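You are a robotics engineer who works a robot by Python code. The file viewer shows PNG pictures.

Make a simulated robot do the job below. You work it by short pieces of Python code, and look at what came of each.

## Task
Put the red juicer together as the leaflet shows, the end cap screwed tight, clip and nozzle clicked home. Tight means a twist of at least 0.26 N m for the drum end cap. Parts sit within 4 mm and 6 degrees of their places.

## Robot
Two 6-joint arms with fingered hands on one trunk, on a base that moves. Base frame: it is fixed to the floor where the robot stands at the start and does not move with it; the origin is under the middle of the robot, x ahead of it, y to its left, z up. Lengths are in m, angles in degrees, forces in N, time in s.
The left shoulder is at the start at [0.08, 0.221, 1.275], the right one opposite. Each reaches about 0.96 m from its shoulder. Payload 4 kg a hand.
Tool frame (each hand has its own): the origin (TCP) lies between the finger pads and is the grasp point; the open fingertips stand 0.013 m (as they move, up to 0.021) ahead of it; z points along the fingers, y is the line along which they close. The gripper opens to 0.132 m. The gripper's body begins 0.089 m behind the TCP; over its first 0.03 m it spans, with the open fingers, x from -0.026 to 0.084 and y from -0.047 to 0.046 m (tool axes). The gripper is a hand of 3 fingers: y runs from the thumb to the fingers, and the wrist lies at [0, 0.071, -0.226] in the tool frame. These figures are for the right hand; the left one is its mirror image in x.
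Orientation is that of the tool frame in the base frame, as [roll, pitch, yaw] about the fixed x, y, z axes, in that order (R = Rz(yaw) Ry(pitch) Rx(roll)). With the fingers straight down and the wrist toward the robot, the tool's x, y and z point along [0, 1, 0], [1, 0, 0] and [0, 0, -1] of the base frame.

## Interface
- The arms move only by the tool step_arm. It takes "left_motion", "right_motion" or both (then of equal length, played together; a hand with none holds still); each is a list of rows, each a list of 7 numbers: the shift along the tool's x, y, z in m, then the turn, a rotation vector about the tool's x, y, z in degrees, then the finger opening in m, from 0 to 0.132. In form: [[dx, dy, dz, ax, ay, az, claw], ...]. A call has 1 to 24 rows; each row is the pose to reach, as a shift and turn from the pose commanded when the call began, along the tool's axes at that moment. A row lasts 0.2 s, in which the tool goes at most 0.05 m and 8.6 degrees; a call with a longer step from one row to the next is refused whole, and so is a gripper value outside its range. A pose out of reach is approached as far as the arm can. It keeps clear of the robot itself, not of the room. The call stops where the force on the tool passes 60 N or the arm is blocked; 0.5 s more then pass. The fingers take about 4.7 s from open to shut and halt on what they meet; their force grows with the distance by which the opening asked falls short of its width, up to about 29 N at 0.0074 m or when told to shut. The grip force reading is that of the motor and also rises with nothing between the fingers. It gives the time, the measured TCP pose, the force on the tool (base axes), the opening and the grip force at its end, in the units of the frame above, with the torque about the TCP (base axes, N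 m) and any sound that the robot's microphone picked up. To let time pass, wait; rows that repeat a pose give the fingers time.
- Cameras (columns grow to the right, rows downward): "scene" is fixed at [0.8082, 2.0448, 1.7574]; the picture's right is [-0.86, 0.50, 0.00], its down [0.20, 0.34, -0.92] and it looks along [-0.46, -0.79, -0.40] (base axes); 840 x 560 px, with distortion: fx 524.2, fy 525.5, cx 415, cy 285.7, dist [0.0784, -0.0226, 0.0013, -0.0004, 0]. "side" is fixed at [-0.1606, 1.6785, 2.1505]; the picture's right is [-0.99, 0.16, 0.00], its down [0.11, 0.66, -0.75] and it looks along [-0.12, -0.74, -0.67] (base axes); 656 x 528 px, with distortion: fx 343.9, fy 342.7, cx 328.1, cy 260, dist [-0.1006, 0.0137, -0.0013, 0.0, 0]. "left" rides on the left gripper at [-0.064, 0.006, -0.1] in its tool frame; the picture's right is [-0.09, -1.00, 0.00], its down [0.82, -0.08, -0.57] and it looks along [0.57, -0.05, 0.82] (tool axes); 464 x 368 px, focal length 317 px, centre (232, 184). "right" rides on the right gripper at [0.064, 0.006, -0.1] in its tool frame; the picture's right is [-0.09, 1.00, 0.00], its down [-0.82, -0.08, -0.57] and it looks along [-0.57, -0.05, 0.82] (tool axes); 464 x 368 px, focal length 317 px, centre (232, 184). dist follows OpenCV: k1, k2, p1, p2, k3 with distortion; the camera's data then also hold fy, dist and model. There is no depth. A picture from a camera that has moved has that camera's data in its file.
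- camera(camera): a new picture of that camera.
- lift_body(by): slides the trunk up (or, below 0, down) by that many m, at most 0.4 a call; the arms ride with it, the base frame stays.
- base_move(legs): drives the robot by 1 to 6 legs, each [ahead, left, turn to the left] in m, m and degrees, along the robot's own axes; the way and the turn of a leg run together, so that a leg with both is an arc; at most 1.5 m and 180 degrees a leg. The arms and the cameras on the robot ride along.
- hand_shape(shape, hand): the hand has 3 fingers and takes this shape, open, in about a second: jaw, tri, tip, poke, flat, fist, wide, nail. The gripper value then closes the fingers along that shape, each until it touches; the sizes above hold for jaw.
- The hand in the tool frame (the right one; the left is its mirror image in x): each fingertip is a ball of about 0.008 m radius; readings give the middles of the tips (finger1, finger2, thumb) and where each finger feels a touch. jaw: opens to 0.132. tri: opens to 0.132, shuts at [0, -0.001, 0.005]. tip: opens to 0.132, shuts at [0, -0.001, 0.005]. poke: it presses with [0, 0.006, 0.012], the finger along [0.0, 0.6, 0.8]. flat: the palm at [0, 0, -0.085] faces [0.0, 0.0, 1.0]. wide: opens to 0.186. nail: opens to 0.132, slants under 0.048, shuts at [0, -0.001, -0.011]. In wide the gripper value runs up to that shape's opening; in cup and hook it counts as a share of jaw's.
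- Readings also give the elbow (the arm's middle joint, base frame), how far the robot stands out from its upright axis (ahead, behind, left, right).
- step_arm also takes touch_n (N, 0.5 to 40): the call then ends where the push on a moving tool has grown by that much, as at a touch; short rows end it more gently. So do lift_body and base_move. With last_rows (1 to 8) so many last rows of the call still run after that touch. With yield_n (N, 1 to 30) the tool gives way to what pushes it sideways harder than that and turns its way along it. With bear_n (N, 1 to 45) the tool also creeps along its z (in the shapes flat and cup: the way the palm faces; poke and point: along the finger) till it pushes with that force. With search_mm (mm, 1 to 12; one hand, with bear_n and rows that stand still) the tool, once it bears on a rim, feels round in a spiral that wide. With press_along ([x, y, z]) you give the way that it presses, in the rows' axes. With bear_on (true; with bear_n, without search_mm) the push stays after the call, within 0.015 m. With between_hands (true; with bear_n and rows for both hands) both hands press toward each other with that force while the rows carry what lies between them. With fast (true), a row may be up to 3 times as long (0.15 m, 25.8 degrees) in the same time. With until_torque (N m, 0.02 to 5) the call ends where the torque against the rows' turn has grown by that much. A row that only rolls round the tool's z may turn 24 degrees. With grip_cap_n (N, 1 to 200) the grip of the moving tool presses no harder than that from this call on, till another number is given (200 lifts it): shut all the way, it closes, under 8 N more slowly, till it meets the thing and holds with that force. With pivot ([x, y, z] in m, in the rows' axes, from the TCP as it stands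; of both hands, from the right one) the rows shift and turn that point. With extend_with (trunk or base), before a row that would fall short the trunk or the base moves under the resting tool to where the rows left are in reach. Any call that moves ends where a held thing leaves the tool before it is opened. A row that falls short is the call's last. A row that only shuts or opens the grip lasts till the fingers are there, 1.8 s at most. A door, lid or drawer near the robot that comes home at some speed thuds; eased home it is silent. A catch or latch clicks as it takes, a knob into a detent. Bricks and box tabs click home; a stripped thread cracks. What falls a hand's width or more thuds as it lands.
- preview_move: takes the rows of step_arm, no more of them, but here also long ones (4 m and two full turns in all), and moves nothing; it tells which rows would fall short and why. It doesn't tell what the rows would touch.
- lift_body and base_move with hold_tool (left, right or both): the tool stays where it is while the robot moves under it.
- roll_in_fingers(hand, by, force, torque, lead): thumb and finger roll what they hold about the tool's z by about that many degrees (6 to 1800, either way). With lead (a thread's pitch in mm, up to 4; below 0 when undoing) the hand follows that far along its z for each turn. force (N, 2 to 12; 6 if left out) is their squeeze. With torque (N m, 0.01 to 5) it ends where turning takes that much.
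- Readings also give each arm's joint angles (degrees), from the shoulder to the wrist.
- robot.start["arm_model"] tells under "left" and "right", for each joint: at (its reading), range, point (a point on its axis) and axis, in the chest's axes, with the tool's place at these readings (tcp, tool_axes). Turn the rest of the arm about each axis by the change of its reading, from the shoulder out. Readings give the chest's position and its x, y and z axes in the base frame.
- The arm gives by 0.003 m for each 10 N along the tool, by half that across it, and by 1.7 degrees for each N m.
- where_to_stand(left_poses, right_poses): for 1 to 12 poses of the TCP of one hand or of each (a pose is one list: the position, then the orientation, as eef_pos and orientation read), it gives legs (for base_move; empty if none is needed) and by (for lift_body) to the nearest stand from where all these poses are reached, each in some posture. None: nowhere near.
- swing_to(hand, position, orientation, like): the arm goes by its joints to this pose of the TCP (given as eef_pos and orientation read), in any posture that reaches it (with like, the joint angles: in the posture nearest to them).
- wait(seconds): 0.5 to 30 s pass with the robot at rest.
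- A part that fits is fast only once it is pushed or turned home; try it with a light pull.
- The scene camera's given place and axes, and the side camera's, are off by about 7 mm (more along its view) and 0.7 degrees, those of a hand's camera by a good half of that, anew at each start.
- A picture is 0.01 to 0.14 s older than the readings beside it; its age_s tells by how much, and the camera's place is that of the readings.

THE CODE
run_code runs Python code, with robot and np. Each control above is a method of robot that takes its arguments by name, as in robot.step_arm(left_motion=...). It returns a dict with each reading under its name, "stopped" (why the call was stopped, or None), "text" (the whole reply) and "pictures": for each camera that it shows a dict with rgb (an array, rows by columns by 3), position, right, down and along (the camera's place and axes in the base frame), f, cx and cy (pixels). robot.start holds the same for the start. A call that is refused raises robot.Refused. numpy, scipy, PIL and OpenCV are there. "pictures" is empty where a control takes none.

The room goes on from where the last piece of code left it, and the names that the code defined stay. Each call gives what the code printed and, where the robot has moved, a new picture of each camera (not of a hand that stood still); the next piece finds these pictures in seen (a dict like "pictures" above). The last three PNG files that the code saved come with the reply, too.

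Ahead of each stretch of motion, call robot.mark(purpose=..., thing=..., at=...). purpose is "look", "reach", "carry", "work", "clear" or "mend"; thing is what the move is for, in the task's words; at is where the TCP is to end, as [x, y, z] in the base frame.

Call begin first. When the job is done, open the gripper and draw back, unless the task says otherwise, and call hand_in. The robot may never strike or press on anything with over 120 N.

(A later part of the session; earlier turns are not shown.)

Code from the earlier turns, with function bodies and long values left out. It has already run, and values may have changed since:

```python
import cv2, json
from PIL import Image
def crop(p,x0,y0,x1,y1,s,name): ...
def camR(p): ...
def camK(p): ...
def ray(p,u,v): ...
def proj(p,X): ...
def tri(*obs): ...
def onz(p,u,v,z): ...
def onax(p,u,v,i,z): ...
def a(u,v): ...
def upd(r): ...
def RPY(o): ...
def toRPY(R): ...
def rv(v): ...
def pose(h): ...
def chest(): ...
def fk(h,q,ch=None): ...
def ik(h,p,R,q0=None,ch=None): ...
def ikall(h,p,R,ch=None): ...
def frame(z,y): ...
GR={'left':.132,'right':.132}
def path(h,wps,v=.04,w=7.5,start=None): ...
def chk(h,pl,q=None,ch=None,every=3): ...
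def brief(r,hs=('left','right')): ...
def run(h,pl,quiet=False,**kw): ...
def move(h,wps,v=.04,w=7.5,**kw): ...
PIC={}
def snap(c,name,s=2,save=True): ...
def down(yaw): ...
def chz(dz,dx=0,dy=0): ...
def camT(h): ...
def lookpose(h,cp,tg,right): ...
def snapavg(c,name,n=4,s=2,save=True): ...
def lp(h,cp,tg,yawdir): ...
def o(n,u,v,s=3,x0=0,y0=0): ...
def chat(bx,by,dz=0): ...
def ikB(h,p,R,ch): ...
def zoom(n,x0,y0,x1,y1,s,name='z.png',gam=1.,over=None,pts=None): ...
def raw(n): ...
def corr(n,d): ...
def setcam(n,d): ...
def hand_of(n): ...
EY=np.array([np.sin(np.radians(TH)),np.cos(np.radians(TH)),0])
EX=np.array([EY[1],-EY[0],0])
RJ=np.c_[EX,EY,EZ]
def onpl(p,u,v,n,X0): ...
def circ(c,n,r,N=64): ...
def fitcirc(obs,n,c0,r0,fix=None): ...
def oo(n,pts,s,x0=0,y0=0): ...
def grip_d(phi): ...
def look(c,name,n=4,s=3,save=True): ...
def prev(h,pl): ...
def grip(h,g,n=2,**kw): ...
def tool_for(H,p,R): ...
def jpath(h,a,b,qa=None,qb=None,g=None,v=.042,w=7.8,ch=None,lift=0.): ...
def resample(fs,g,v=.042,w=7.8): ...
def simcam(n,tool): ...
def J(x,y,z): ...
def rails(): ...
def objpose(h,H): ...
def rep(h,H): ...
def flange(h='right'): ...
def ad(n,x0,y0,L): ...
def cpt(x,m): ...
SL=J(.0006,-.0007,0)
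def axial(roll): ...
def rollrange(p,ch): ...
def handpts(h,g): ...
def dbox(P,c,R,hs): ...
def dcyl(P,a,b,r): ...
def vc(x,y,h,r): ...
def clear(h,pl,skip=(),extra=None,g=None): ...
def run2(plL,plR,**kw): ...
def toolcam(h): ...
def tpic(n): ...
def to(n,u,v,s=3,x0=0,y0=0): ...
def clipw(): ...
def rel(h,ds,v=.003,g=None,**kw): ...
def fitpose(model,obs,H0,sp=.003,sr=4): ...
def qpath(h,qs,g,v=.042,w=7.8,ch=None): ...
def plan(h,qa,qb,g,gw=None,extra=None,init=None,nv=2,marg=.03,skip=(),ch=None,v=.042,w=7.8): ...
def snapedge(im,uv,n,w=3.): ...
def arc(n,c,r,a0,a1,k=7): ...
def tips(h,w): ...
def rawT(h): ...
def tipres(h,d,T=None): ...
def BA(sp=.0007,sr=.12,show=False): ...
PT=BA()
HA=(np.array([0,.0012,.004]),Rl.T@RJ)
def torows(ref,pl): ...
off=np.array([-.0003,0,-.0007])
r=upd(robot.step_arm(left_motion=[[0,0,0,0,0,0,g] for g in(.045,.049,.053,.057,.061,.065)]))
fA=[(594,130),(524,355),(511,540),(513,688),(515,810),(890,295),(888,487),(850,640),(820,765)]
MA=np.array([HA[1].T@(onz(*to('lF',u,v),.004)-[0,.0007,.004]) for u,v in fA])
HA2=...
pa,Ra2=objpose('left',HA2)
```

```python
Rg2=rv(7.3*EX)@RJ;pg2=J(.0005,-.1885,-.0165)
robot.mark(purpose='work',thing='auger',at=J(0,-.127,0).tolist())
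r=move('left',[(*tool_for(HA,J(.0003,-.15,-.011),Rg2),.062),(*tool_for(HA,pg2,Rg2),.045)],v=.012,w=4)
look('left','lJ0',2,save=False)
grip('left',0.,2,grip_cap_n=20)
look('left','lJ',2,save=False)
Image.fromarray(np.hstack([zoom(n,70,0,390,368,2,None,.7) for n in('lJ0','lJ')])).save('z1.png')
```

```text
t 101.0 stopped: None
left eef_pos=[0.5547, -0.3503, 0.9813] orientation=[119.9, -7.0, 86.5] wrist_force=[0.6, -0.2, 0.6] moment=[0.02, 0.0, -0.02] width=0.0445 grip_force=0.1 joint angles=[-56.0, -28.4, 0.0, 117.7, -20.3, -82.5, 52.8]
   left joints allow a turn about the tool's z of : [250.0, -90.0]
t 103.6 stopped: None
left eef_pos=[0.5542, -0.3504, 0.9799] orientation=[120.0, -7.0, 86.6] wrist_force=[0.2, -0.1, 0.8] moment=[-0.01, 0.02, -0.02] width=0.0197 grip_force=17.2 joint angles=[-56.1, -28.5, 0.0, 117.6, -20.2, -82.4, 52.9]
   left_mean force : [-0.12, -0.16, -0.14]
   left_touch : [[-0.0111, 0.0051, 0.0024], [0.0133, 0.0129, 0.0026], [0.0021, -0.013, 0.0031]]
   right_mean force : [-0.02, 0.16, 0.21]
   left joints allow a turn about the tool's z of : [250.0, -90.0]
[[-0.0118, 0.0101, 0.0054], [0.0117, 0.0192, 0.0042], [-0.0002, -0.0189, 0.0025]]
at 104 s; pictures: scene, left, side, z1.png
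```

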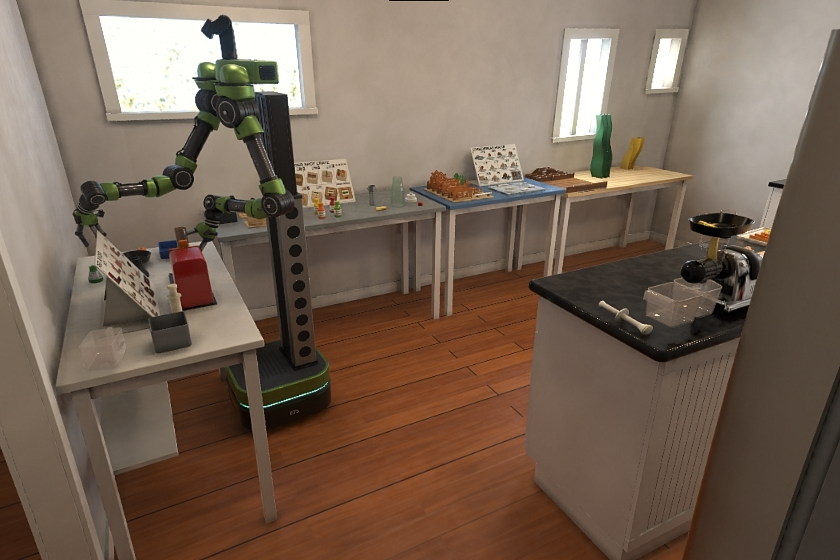

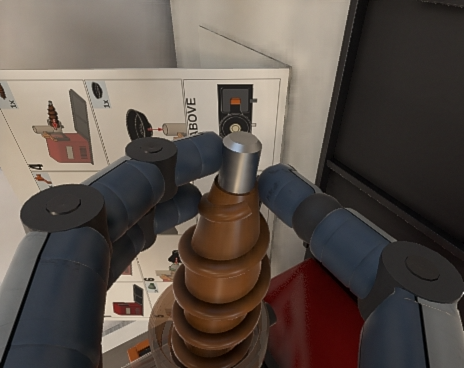

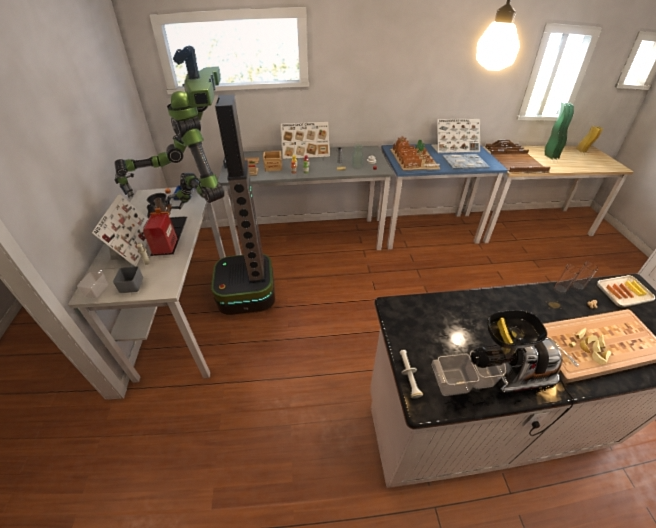

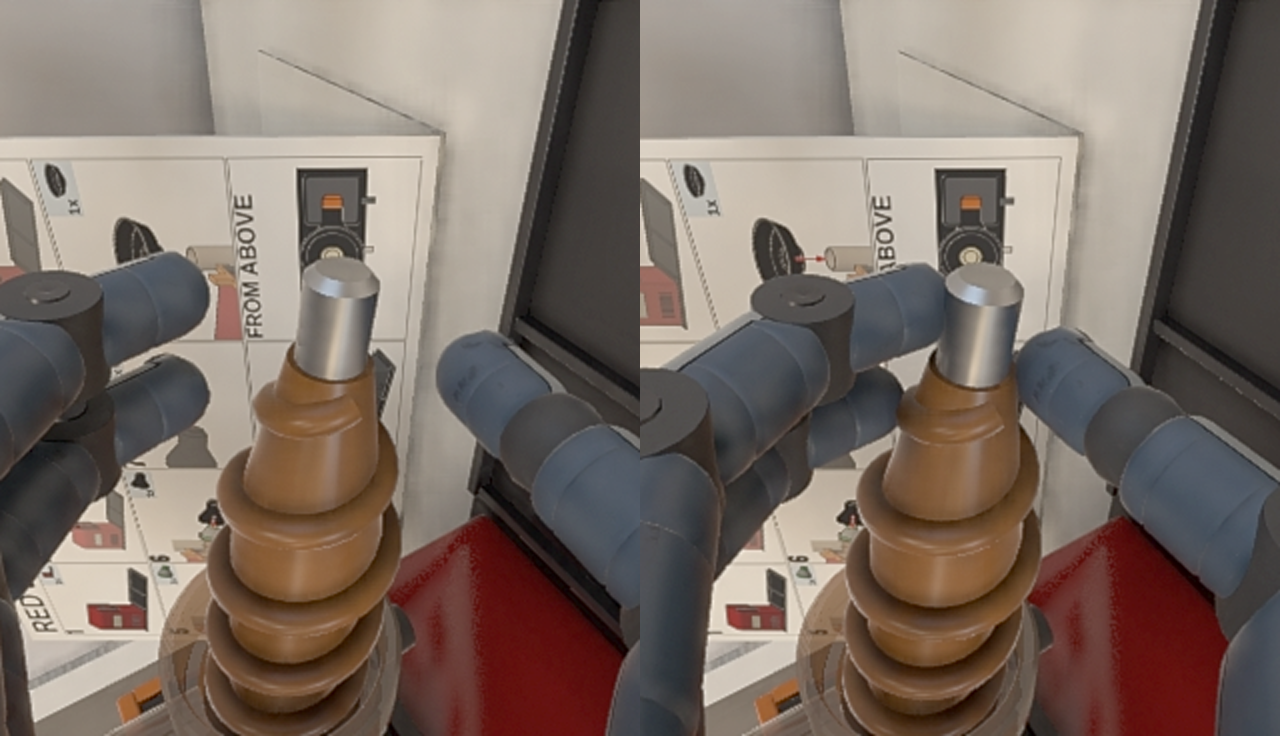

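```python
HB=(np.array([0,-.0022,.003]),HA[1]);Rg3=rv(1*EX)@RJ
r=move('left',[tool_for(HB,J(0,-.187,-.001),Rg3)],v=.004,w=2);rep('left',HB)
r=move('left',[tool_for(HB,J(0,-.146,-.001),Rg3),(*tool_for(HB,J(0,-.118,-.001),Rg3),None,.002)],v=.0045,touch_n=5);rep('left',HB)
look('left','lK',save=False)
zoom('lK',100,100,364,368,4,'z1.png',.7);
```

```text
t 105.2 stopped: None
left eef_pos=[0.5572, -0.3482, 0.9999] orientation=[119.9, -1.1, 86.9] wrist_force=[-0.7, -0.6, -2.6] moment=[-0.11, -0.02, 0.1] width=0.0195 grip_force=19.6 joint angles=[-51.7, -31.0, 0.0, 122.3, -16.0, -78.8, 49.6]
   left_touch : [[-0.0111, 0.0054, 0.0016], [0.012, 0.012, 0.0029], [0.0019, -0.0128, 0.0017]]
   left joints allow a turn about the tool's z of : [250.0, -100.0]
obj in J [ 0.0003 -0.1869  0.0007] rot [ 1.1002 -0.0977  0.2384] F [-0.6639 -0.6398 -2.6   ] M [-0.1086 -0.0264  0.1   ]
t 108.3 stopped: stopped in row 13 (left hand): the force on the tool changed by as much as was asked; the commanded pose now lies on the row's line, as far along as the tool got
left eef_pos=[0.5601, -0.305, 0.9977] orientation=[119.9, -1.0, 86.3] wrist_force=[-0.4, -2.6, -1.5] moment=[-0.02, 0.0, 0.1] width=0.0194 grip_force=20.0 joint angles=[-40.6, -35.8, 0.0, 124.3, -13.4, -73.1, 38.9]
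   left_touch : [[-0.012, 0.0058, 0.0027], [0.0128, 0.0107, 0.003], [0.0021, -0.0126, 0.0025]]
   left joints allow a turn about the tool's z of : [220.0, -110.0]
   stopped in row 13 (left hand) : the force on the tool changed by as much as was asked; the commanded pose now lies on the row's line, as far along as the tool got
obj in J [ 0.0007 -0.1436 -0.0015] rot [ 0.9997 -0.1031 -0.3615] F [-0.2479 -2.6189 -1.5   ] M [-0.02   -0.0012  0.1   ]
at 108 s; pictures: scene, left, side, z1.png
```

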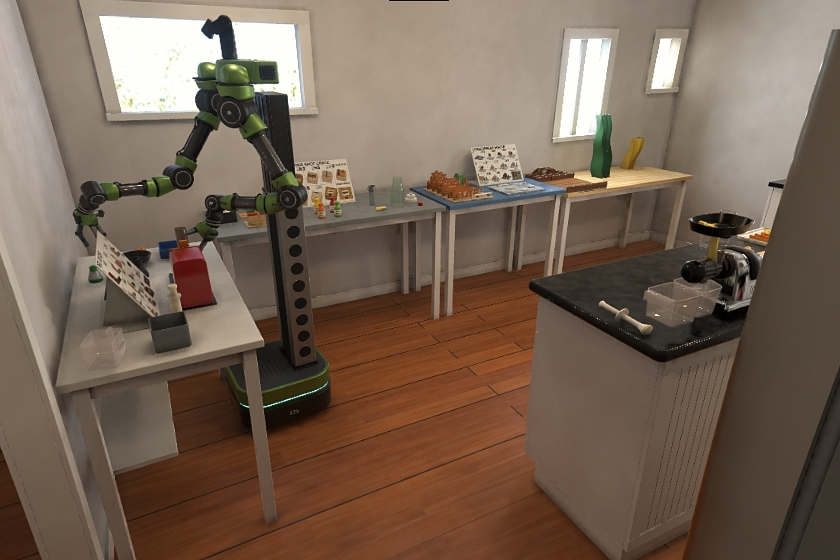

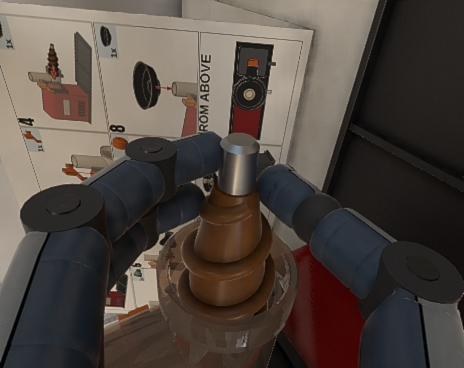

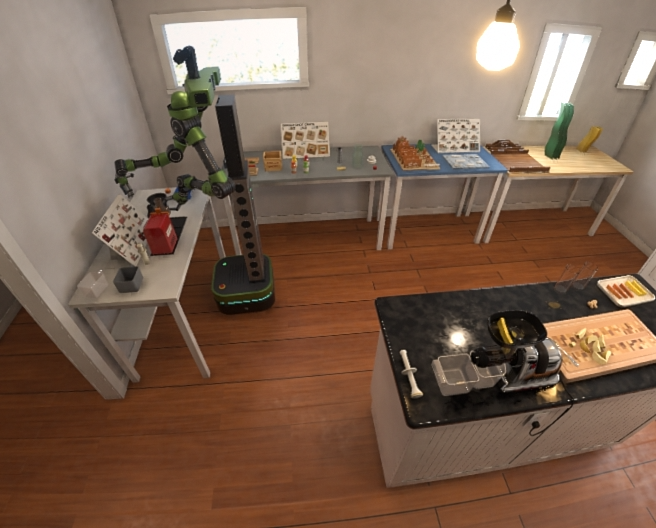

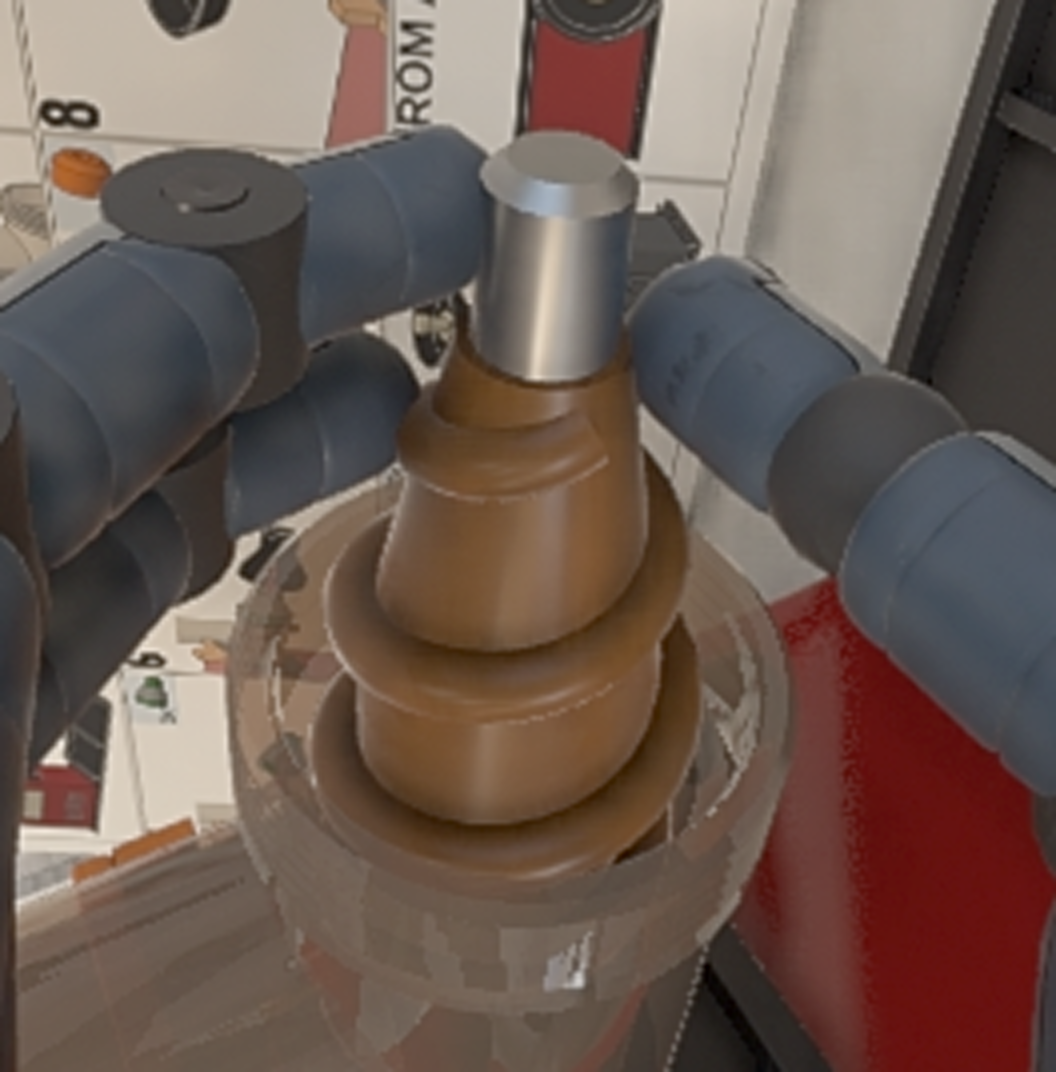

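```python
def stretch(c):
    c=c.astype(float);lo,hi=np.percentile(c,1),np.percentile(c,99);return ((c-lo)/(hi-lo)*255).clip(0,255).astype(np.uint8)
Image.fromarray(np.hstack([stretch(zoom('lI',190,328,230,368,12,None)),stretch(zoom('lC',204,200,244,240,12,None)),stretch(zoom('rA',390,130,430,170,12,None,.6))])).save('z1.png')
def oncone(ob,c,R):
    o_,r=ray(*ob);o_=R.T@(o_-c);r=R.T@r
    ts=np.arange(.05,.25,.00005);X=o_+ts[:,None]*r;d=np.hypot(X[:,0],X[:,2])-(.0087+(X[:,1]+.061)*.2)
    x=X[np.argmax(d<0)];return x,np.degrees(np.arctan2(x[0],x[2]))
print(oncone(to('lD',834,97),np.array([0,.0012,.004]),HA[1]))
MB=np.vstack([MA[[0,1,2,5,6]],[0,-.081,0]])
HK=fitpose(MB,[to('lK',u,v,4,100,100) for u,v in[(397,440),(325,600),(310,745),(690,540),(700,685),(560,157)]],(HB[0]+HA[1]@[0,.06,0],HA[1]),.002,1.5)
rep('left',HK);print(oncone(to('lK',609,460,4,100,100),*HK))
```

```text
(array([-0.0475, -0.0625,  0.0247]), np.float64(-62.54527990751006))
fit [ 0.0018 -0.0001 -0.0001 -3.1055 -0.366  -0.4941] rms 0.6350814017800019
obj in J [ 0.0009 -0.0818 -0.0005] rot [ 0.3788 -3.206  -0.4589] F [-0.2479 -2.6189 -1.5   ] M [-0.02   -0.0012  0.1   ]
(array([-0.01  , -0.053 , -0.0024]), np.float64(-103.66393040444272))
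at 108 s; pictures: z1.png
```

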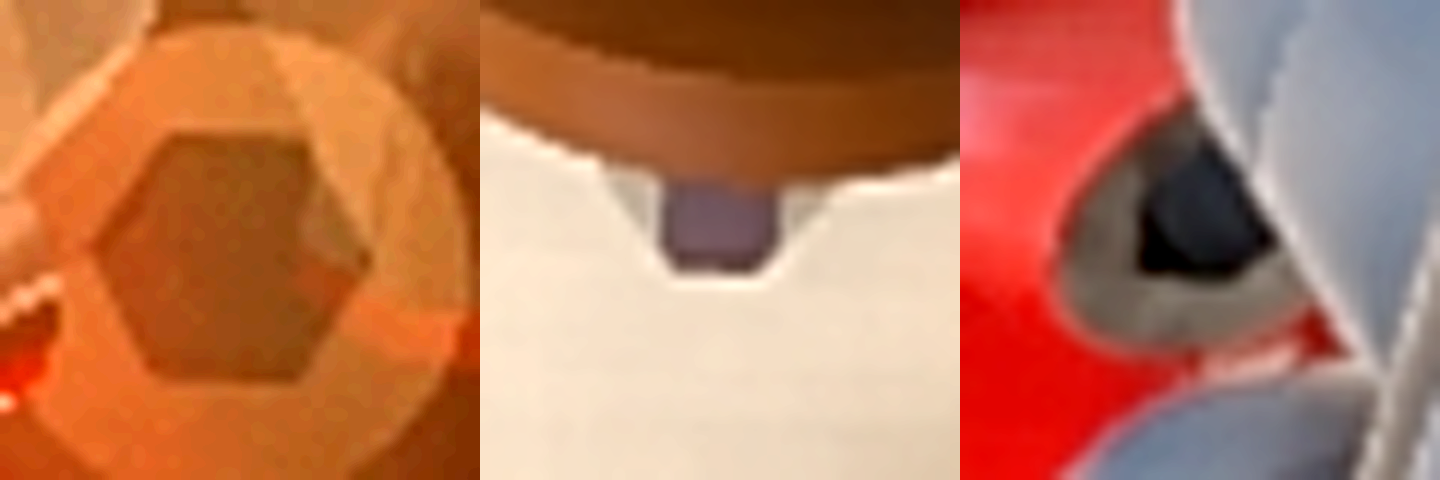

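```python
V=np.array([RJ.T@(onpl(*o('lI',u,v,12,190,328),EY,SL)-SL) for u,v in[(88,255),(165,130),(305,135),(373,265),(300,385),(145,378)]]);print(V)
c_=V.mean(0);print(c_,np.degrees(np.arctan2(V[:,0]-c_[0],V[:,2]-c_[2])),np.linalg.norm(V-c_,axis=1))
print('shaft',[onz(*o('lC',u-480,v,12,204,200),.8635+.0075).round(4) for u,v in[(657,245),(780,245),(678,275),(757,275)]],[onz(*o('lC',u-480,v,12,204,200),.8635).round(4) for u,v in[(600,170),(835,192)]])
print('sock rA',[RJ.T@(onpl(*o('rA',u-960,v,12,390,130),EY,SL)-SL) for u,v in[(1138,268),(1140,205),(1225,283),(1210,145)]])
# cut end of the top flight: triangulate assuming a roll
for roll in(-15,-10,-5,0,5,10):
    res=[]
    for ob,c,R in[(to('lD',834,97),np.array([0,.0012,.004]),HA[1]),(to('lK',609,460,4,100,100),HK[0],HK[1]@rv([0,3.2+roll,0]))]:
        o_,r_=ray(*ob);res.append((R.T@(o_-c),R.T@r_))
    out=[]
    for o_,r_ in res:
        x=o_+r_*(-.0535-o_[1])/r_[1] if abs(r_[1])>.3 else None
        ts=np.arange(.05,.25,.00005);X=o_+ts[:,None]*r_;d=np.hypot(X[:,0],X[:,2]);x=X[np.argmax(d<.0115)];out.append((x.round(4),round(np.degrees(np.arctan2(x[0],x[2])),1),d.min().round(4)))
    print(roll,out)
```

```text
[[ 0.0032 -0.      0.0063]
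 [ 0.0073 -0.     -0.0001]
 [ 0.0037 -0.     -0.0066]
 [-0.0041  0.     -0.0066]
 [-0.0077  0.     -0.0004]
 [-0.0038 -0.      0.0064]]
[-0.0002 -0.     -0.0002] [  27.6278   89.5536  148.779  -149.0226  -91.8252  -28.461 ] [0.0073 0.0075 0.0075 0.0075 0.0075 0.0074]
shaft [array([0.5099, 0.0638, 0.871 ]), array([0.5169, 0.0643, 0.871 ]), array([0.5112, 0.0616, 0.871 ]), array([0.5157, 0.0619, 0.871 ])] [array([0.5063, 0.0628, 0.8635]), array([0.5202, 0.0621, 0.8635])]
sock rA [array([ 0.0065, -0.    , -0.0003]), array([ 0.0035,  0.    , -0.0051]), array([0.0035, 0.    , 0.0061]), array([-0.0024,  0.    , -0.0055])]
-15 [(array([-0.0106, -0.0556, -0.0045]), np.float64(-113.2), np.float64(0.0101)), (array([-0.0114, -0.0546,  0.0012]), np.float64(-83.9), np.float64(0.0085))]
-10 [(array([-0.0106, -0.0556, -0.0045]), np.float64(-113.2), np.float64(0.0101)), (array([-0.0115, -0.0546,  0.0002]), np.float64(-88.9), np.float64(0.0085))]
-5 [(array([-0.0106, -0.0556, -0.0045]), np.float64(-113.2), np.float64(0.0101)), (array([-0.0115, -0.0546, -0.0008]), np.float64(-93.9), np.float64(0.0085))]
0 [(array([-0.0106, -0.0556, -0.0045]), np.float64(-113.2), np.float64(0.0101)), (array([-0.0113, -0.0546, -0.0018]), np.float64(-98.9), np.float64(0.0085))]
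5 [(array([-0.0106, -0.0556, -0.0045]), np.float64(-113.2), np.float64(0.0101)), (array([-0.0111, -0.0546, -0.0028]), np.float64(-103.9), np.float64(0.0085))]
10 [(array([-0.0106, -0.0556, -0.0045]), np.float64(-113.2), np.float64(0.0101)), (array([-0.0109, -0.0546, -0.0037]), np.float64(-108.9), np.float64(0.0085))]
at 108 s; pictures: none, as the robot has not moved
```

```python
def still(h,n=3):
    r=upd(robot.wait(seconds=.5));print('mean F',RJ.T@r[h+'_mean force'],'M',RJ.T@r[h+'_moment']);return r
Rg4=rv(RJ@[1.3,1.5,1.3])@RJ
r=move('left',[tool_for(HB,J(0,-.1465,-.001),Rg4)],v=.002,w=1);rep('left',HB)
r=move('left',[tool_for(HB,J(0,-.120,-.001),Rg4)],v=.0015,touch_n=5);rep('left',HB)
```

```text
t 109.3 stopped: None
left eef_pos=[0.5591, -0.3088, 0.9977] orientation=[121.7, -1.2, 87.6] wrist_force=[0.5, 0.0, -2.1] moment=[-0.05, 0.03, -0.01] width=0.0193 grip_force=19.9 joint angles=[-41.5, -34.6, 0.0, 124.6, -12.8, -76.5, 40.5]
   left_touch : [[-0.011, 0.0046, 0.0024], [0.0125, 0.0122, 0.0032], [0.0019, -0.0129, 0.002]]
   left joints allow a turn about the tool's z of : [230.0, -100.0]
obj in J [-0.0002 -0.1474 -0.0015] rot [1.1859 1.7097 0.9571] F [ 0.4992  0.0291 -2.1   ] M [-0.0517  0.027  -0.01  ]
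t 110.8 stopped: stopped in row 5 (left hand): the force on the tool changed by as much as was asked; the commanded pose now lies on the row's line, as far along as the tool got
left eef_pos=[0.5599, -0.3045, 0.9976] orientation=[121.7, -1.1, 87.6] wrist_force=[-0.6, -2.2, -0.8] moment=[-0.02, 0.02, 0.0] width=0.0193 grip_force=19.7 joint angles=[-41.0, -34.8, 0.0, 124.8, -12.7, -76.3, 40.1]
   left_touch : [[-0.0104, 0.0058, 0.0023], [0.0129, 0.0127, 0.0028], [0.0023, -0.0134, 0.0024]]
   left joints allow a turn about the tool's z of : [230.0, -100.0]
   stopped in row 5 (left hand) : the force on the tool changed by as much as was asked; the commanded pose now lies on the row's line, as far along as the tool got
obj in J [ 0.0004 -0.1431 -0.0016] rot [1.086  1.7089 0.9556] F [-0.4708 -2.2312 -0.8   ] M [-0.0211  0.0188  0.    ]
at 111 s; pictures: scene, side
```

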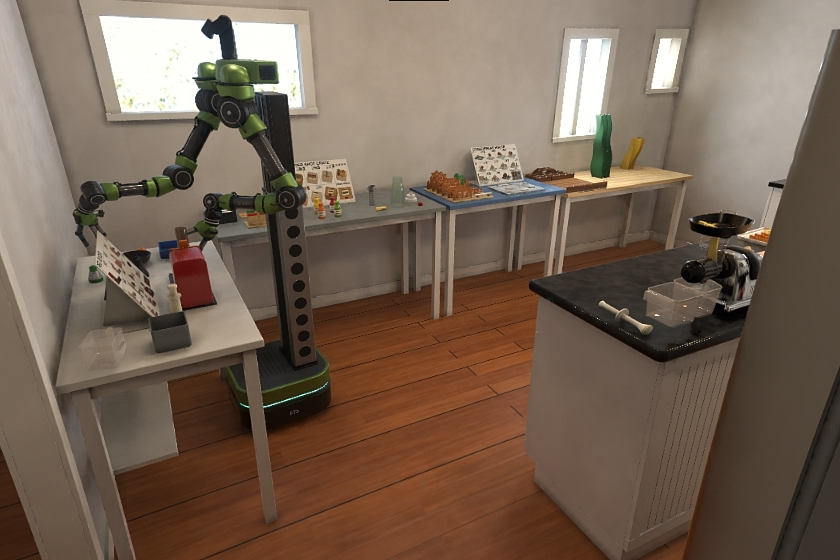

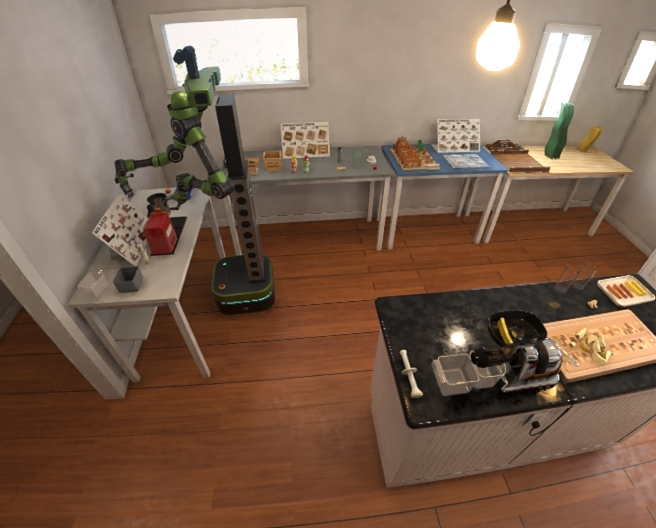

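```python
def Rr(roll,pit=2.8,yaw=1.3): return rv(RJ@[pit,0,yaw])@RJ@rv([0,roll,0])
r=move('left',[tool_for(HB,J(0,-.1455,-.001),Rr(1.5))],v=.002,w=1);rep('left',HB)
tp,tR=pose('left')
r=move('left',[tool_for(HB,J(0,-.1445,-.001),Rr(a_)) for a_ in(2,2,2,2,8,14)],v=.002,w=2,bear_n=4,press_along=(tR.T@EY).tolist());rep('left',HB)
print(r['text'][:600])
```

```text
t 111.5 stopped: None
left eef_pos=[0.5583, -0.3078, 0.9983] orientation=[121.4, -3.0, 88.4] wrist_force=[-0.3, -0.2, -1.9] moment=[-0.13, 0.01, 0.05] width=0.0197 grip_force=20.0 joint angles=[-44.0, -34.0, 0.0, 124.3, -15.0, -78.4, 43.2]
   left_touch : [[-0.011, 0.0053, 0.0024], [0.0127, 0.0114, 0.003], [0.0016, -0.0131, 0.002]]
   left joints allow a turn about the tool's z of : [230.0, -100.0]
obj in J [-0.001  -0.1463 -0.0009] rot [2.9784 1.4451 1.7756] F [-0.2878 -0.2171 -1.9   ] M [-0.1304  0.0024  0.05  ]
t 114.3 stopped: None
left eef_pos=[0.56, -0.3052, 0.999] orientation=[133.8, -2.7, 87.8] wrist_force=[0.2, -2.3, -1.7] moment=[-0.06, -0.03, 0.03] width=0.0203 grip_force=19.8 joint angles=[-34.7, -28.7, 0.0, 126.4, -5.7, -94.0, 31.9]
   left_touch : [[-0.0113, 0.0047, 0.0014], [0.0126, 0.0126, 0.0027], [0.0017, -0.0131, 0.0016]]
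   left joints allow a turn about the tool's z of : [320.0, -290.0]
obj in J [-0.0003 -0.1437 -0.0005] rot [ 2.5497 13.8238  1.4588] F [ 0.3336 -2.2844 -1.7   ] M [-0.0582 -0.0334  0.03  ]
time: 114.3
left_eef_pos: [0.56, -0.3052, 0.999]
left_orientation: [133.8, -2.7, 87.8]
left_wrist_force: [0.2, -2.3, -1.7]
left_moment: [-0.06, -0.03, 0.03]
left_width: 0.0203
left_grip_force: 19.8
left_shape: jaw
left_fingertips: [[-0.0119, 0.0095, 0.0045], [0.0117, 0.0169, 0.0038], [0.0002, -0.0184, 0.0025]]
left_touch: [[-0.0113, 0.0047, 0.0014], [0.0126, 0.0126, 0.0027], [0.0017, -0.0131, 0.0016]]
left_joint angles: [-34.7, -28.7, 0.0, 126.4, -5.7, -94.0, 31.9]
left_elbow: [0.1618, -0.1157, 1.199]
right_eef_pos: [0.8742, -0.5309, 0.9983]
right_orientation: [-179.9, 0.1, -135.2]
right_wrist
at 114 s; pictures: scene, left, side
```

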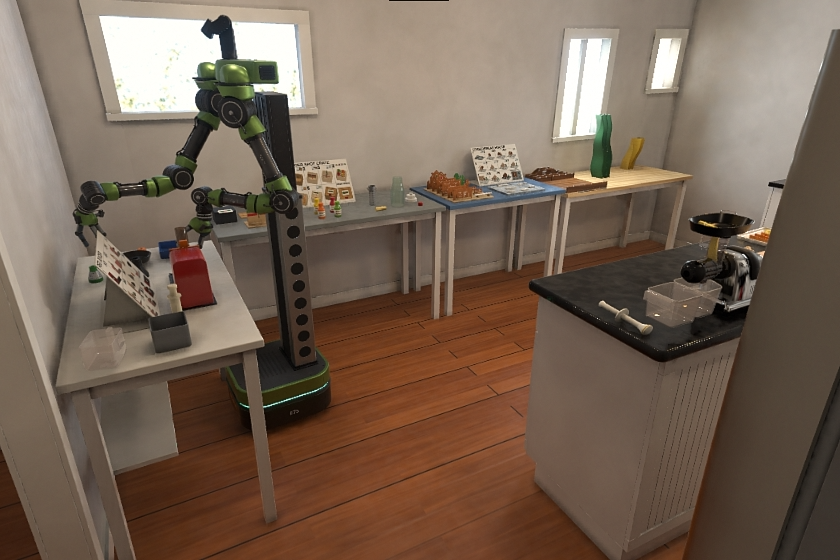

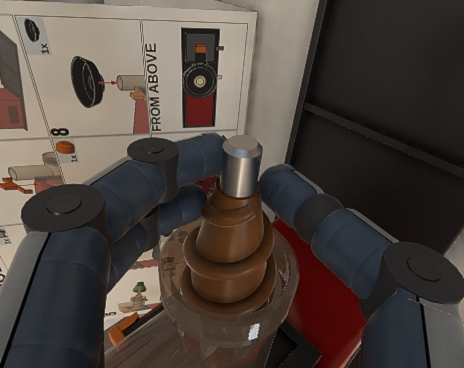

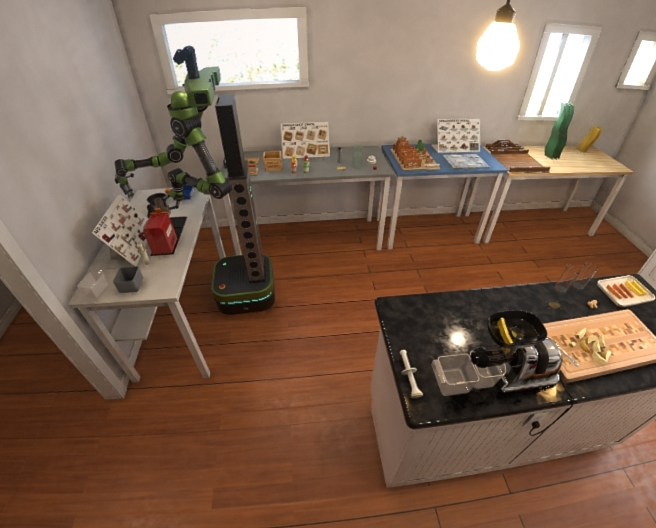

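```python
look('left','lL',save=False)
# leaflet plane
LP=np.array([PT[k] for k in('gridBR','g43','g42','gb3','gridBL','gt1','gt2','g23','gb2')]);LG=np.array([(4,3),(4,2),(4,1),(3,3),(0,3),(1,0),(2,0),(2,2),(2,3)],float)
LA=np.linalg.lstsq(np.c_[LG,np.ones(9)],LP,rcond=None)[0];print(LA,np.abs(np.c_[LG,np.ones(9)]@LA-LP).max())
def panel(n,c0,r0,c1,r1,s=500):
    W=int((c1-c0)*s);Hh=int((r1-r0)*s*.88)
    src=proj(PIC[n],np.array([[c0,r0,1],[c1,r0,1],[c1,r1,1],[c0,r1,1]])@LA)
    return cv2.warpPerspective(PIC[n]['rgb'],cv2.getPerspectiveTransform(np.float32(src),np.float32([[0,0],[W,0],[W,Hh],[0,Hh]])),(W,Hh),flags=cv2.INTER_LANCZOS4)
Image.fromarray(np.vstack([panel(n,0,1.1,2,1.9,650) for n in('r1','lE','rQ')])).save('z1.png')
zoom('lL',100,100,364,368,4,'z2.png',.6,over=[circ(J(0,-.1,0),EY,.033),circ(J(0,-.1,0),EY,.0275)]+rails());
```

```text
[[-0.0053 -0.1001 -0.0003]
 [-0.0434  0.002  -0.0753]
 [ 0.8477  0.0623  1.0789]] 0.0034622609918678604
at 114 s; pictures: z1.png, z2.png
```

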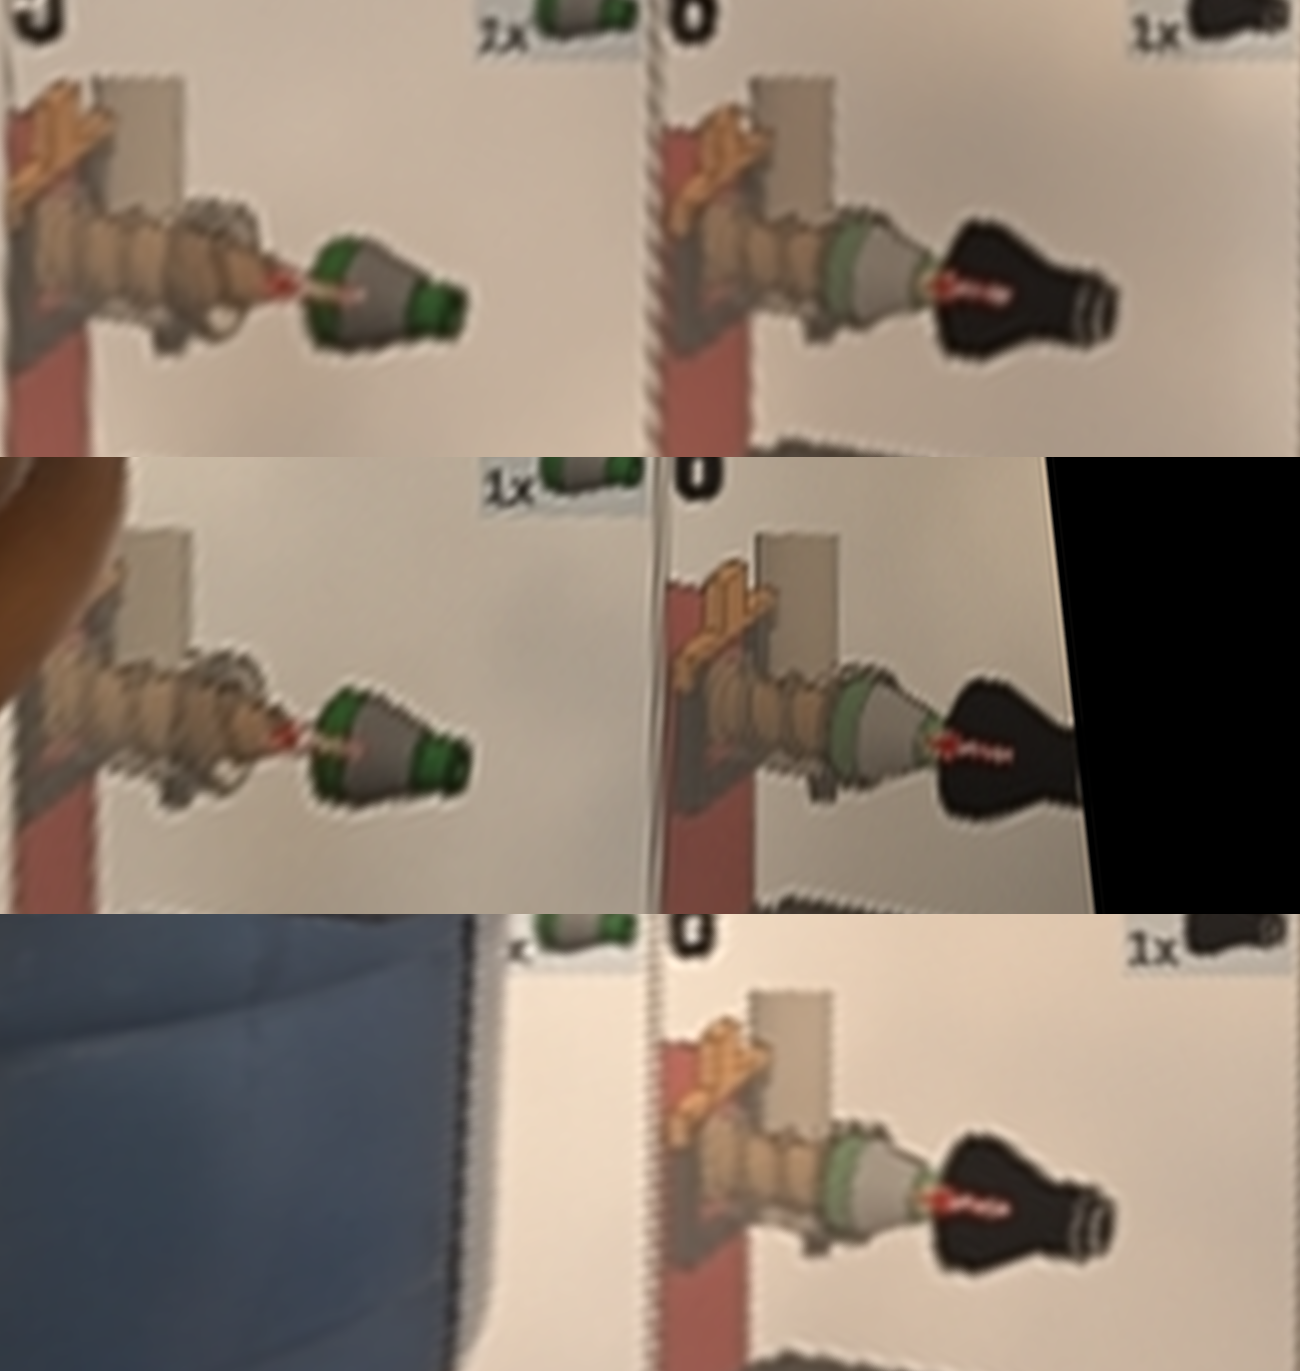

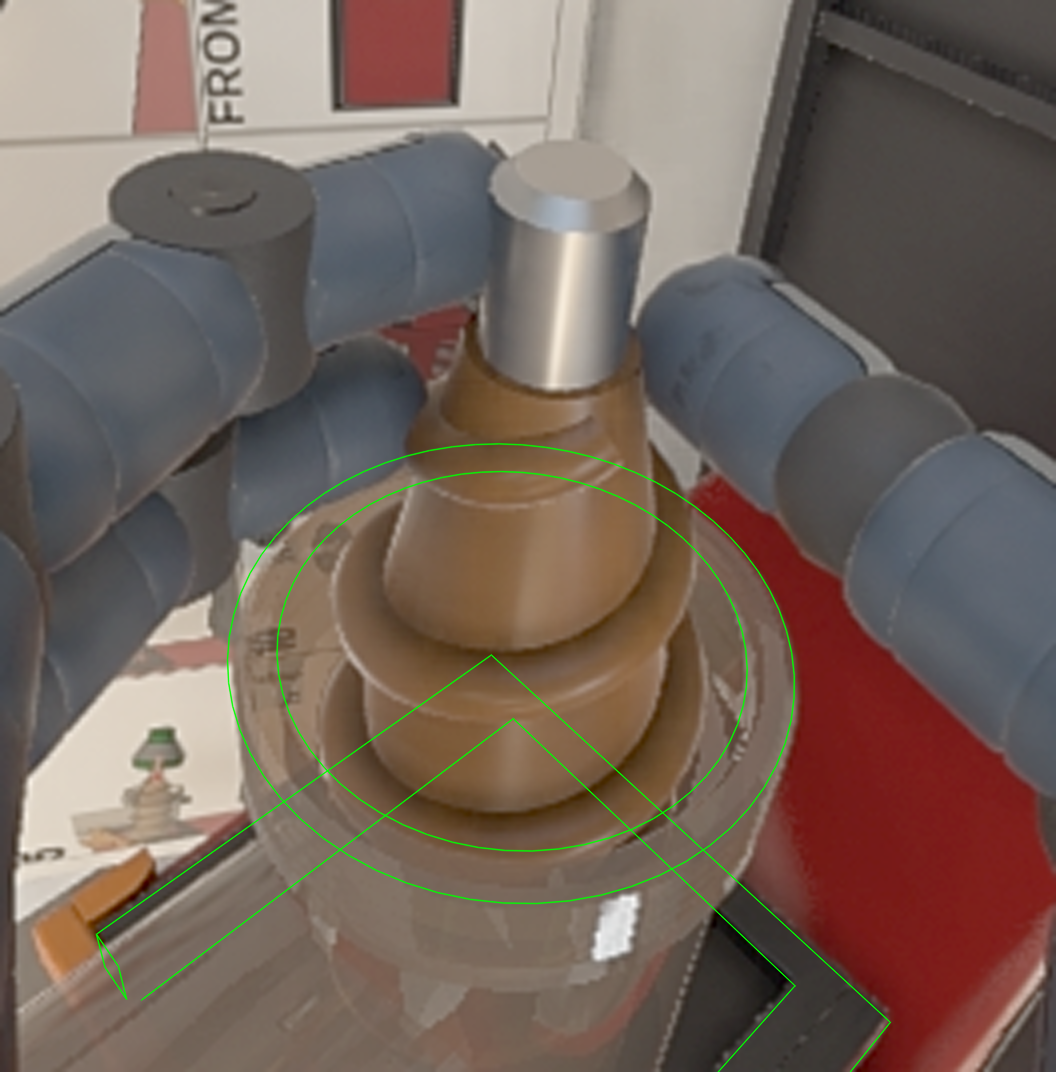

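```python
tp,tR=pose('left')
r=move('left',[tool_for(HB,J(0,-.1437,-.0005),Rr(a_,2.3,1.2)) for a_ in(14,14,-12)],v=.002,w=1.2,bear_n=8,press_along=(tR.T@EY).tolist(),until_torque=.1);rep('left',HB)
```

```text
t 119.6 stopped: None
left eef_pos=[0.5614, -0.2888, 0.9972] orientation=[108.3, -2.2, 88.0] wrist_force=[-0.6, -2.8, -2.5] moment=[-0.09, 0.03, 0.04] width=0.0202 grip_force=20.5 joint angles=[-46.1, -39.3, 0.0, 119.8, -26.7, -60.7, 52.8]
   left_touch : [[-0.0123, 0.0057, 0.0022], [0.0136, 0.011, 0.003], [0.0019, -0.0146, 0.0023]]
   left joints allow a turn about the tool's z of : [220.0, -120.0]
obj in J [ 0.0017 -0.1272 -0.0016] rot [  2.329  -11.6723   1.11  ] F [-0.4359 -2.8302 -2.5   ] M [-0.0916  0.0247  0.04  ]
at 120 s; pictures: scene, left, side
```

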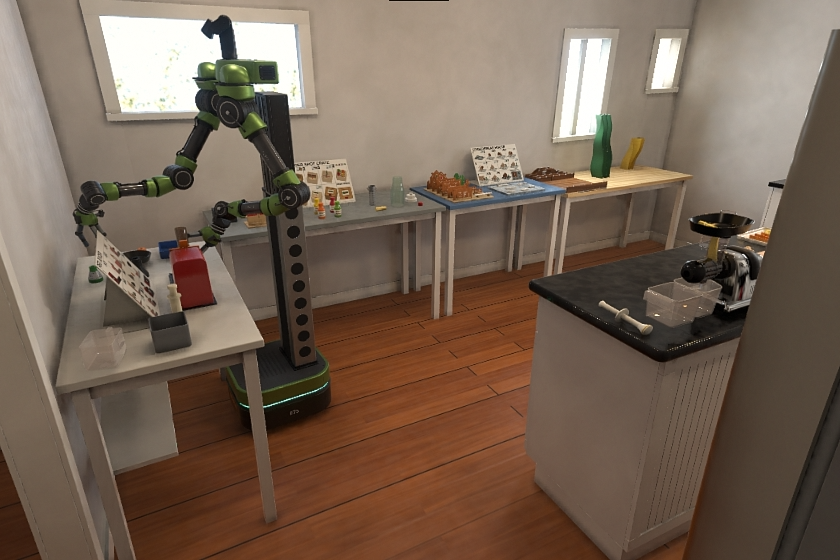

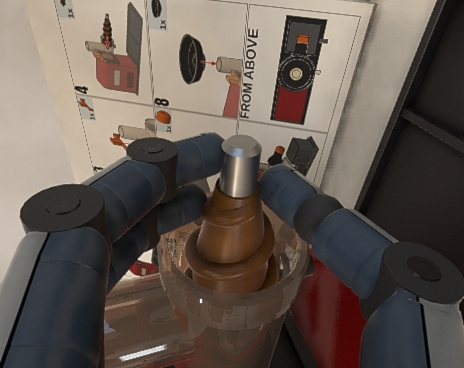

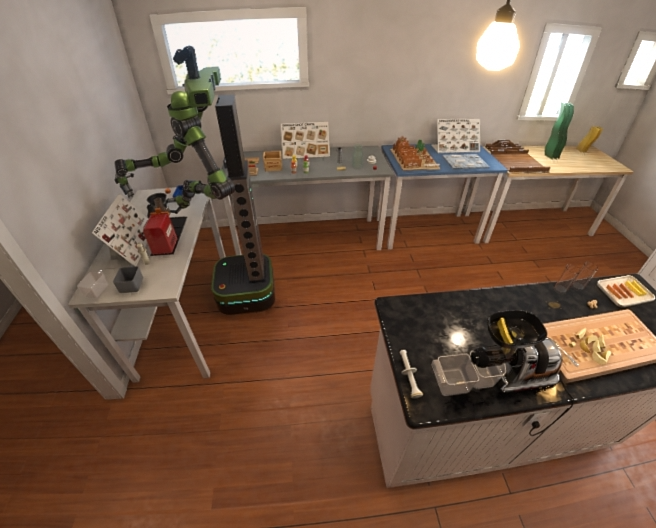

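```python
r=rel('left',[(0,.006,0)],v=.001,touch_n=5);rep('left',HB)
look('left','lM',save=False)
zoom('lM',100,100,364,368,4,'z2.png',.6,over=[circ(J(0,-.1,0),EY,.033),circ(J(0,-.1,0),EY,.0275),circ(J(0,-.147,0),EY,.005)]+rails());
```

```text
t 121.1 stopped: stopped in row 5 (left hand): the force on the tool changed by as much as was asked; the commanded pose now lies on the row's line, as far along as the tool got
left eef_pos=[0.5611, -0.2888, 0.9972] orientation=[108.1, -2.1, 88.1] wrist_force=[0.4, -4.1, -1.8] moment=[-0.11, -0.02, 0.01] width=0.0202 grip_force=19.7 joint angles=[-46.4, -39.4, 0.0, 119.6, -27.1, -60.2, 53.3]
   left_touch : [[-0.0119, 0.0051, 0.0019], [0.013, 0.0114, 0.0025], [0.0019, -0.0145, 0.0021]]
   left joints allow a turn about the tool's z of : [220.0, -120.0]
   stopped in row 5 (left hand) : the force on the tool changed by as much as was asked; the commanded pose now lies on the row's line, as far along as the tool got
obj in J [ 0.0014 -0.1272 -0.0016] rot [  2.2418 -11.8717   1.216 ] F [ 0.6381 -4.0697 -1.8   ] M [-0.1086 -0.0264  0.01  ]
at 121 s; pictures: scene, side, z2.png
```

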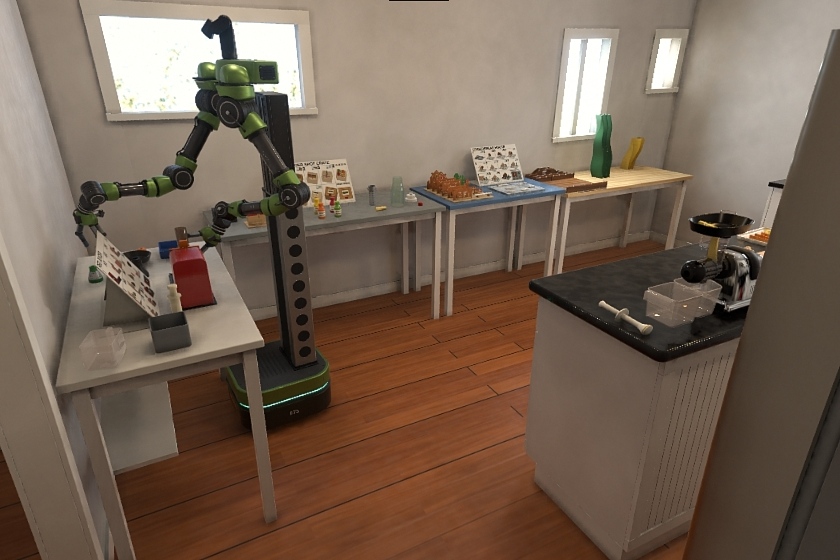

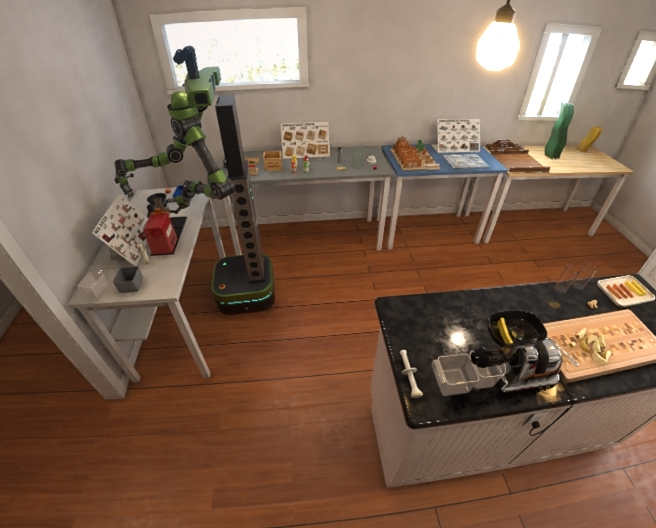

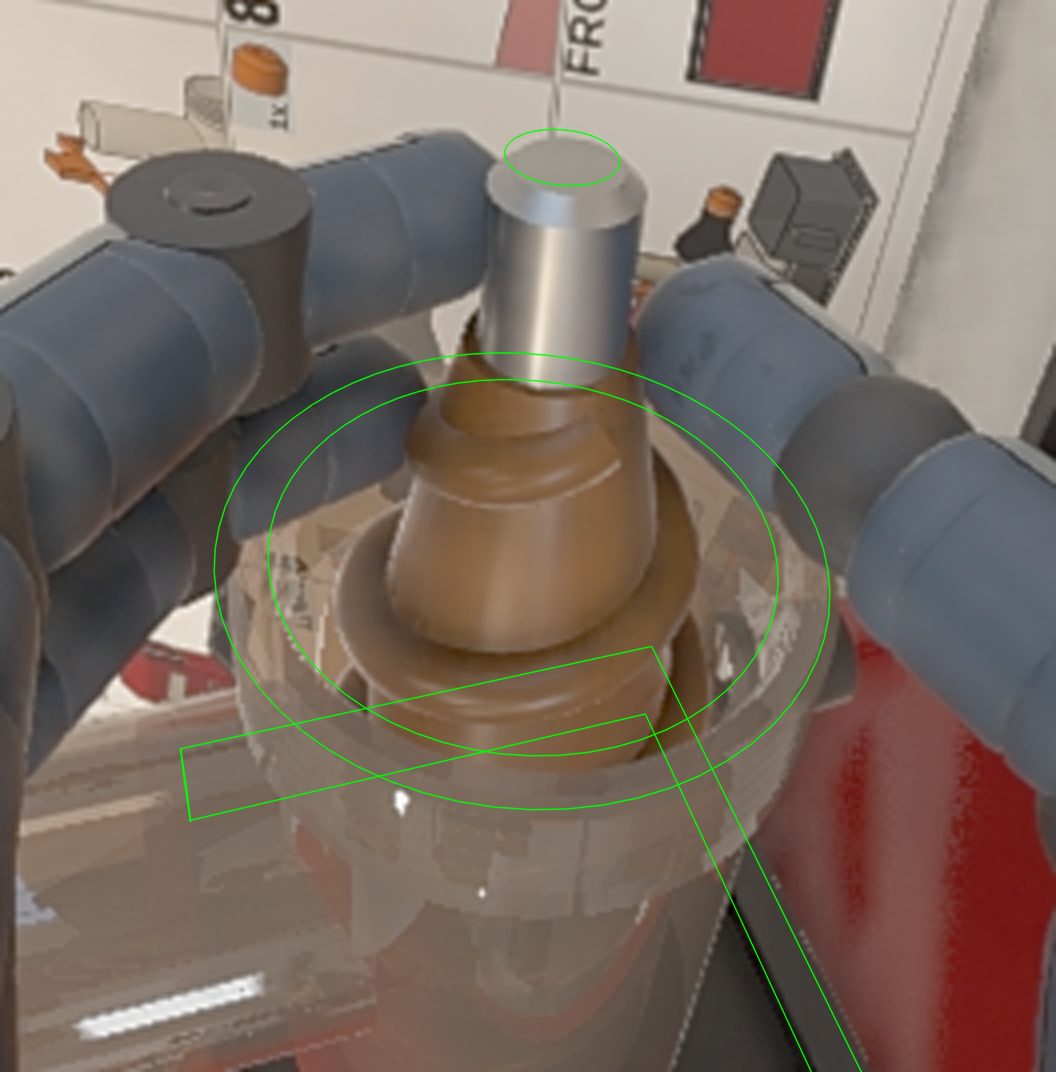

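```python
r=move('left',[tool_for(HB,J(0.001,-.1272,-.0016),Rr(0,2.,1.2))],v=.002,w=2,until_torque=.07);rep('left',HB)
look('left','lN',save=False)
Image.fromarray(np.hstack([zoom(n,190,125,290,290,5,None,.6) for n in('lK','lM','lN')])).save('z1.png')
```

```text
t 124.2 stopped: stopped in row 6 (left hand): the torque grew by the amount asked; the commanded pose is now the measured one
left eef_pos=[0.5603, -0.2884, 0.9984] orientation=[119.7, -2.1, 87.7] wrist_force=[0.1, -3.1, -1.9] moment=[-0.05, -0.07, 0.05] width=0.0203 grip_force=20.4 joint angles=[-37.7, -36.8, 0.0, 124.8, -13.9, -72.8, 37.4]
   left_touch : [[-0.0126, 0.0045, 0.0023], [0.0124, 0.0108, 0.0031], [0.0019, -0.0147, 0.003]]
   left joints allow a turn about the tool's z of : [220.0, -110.0]
   stopped in row 6 (left hand) : the torque grew by the amount asked; the commanded pose is now the measured one
obj in J [-0.0001 -0.1269 -0.0008] rot [ 2.1027 -0.2809  1.0338] F [ 0.2804 -3.0889 -1.9   ] M [-0.0458 -0.0728  0.05  ]
at 124 s; pictures: scene, left, side, z1.png
```

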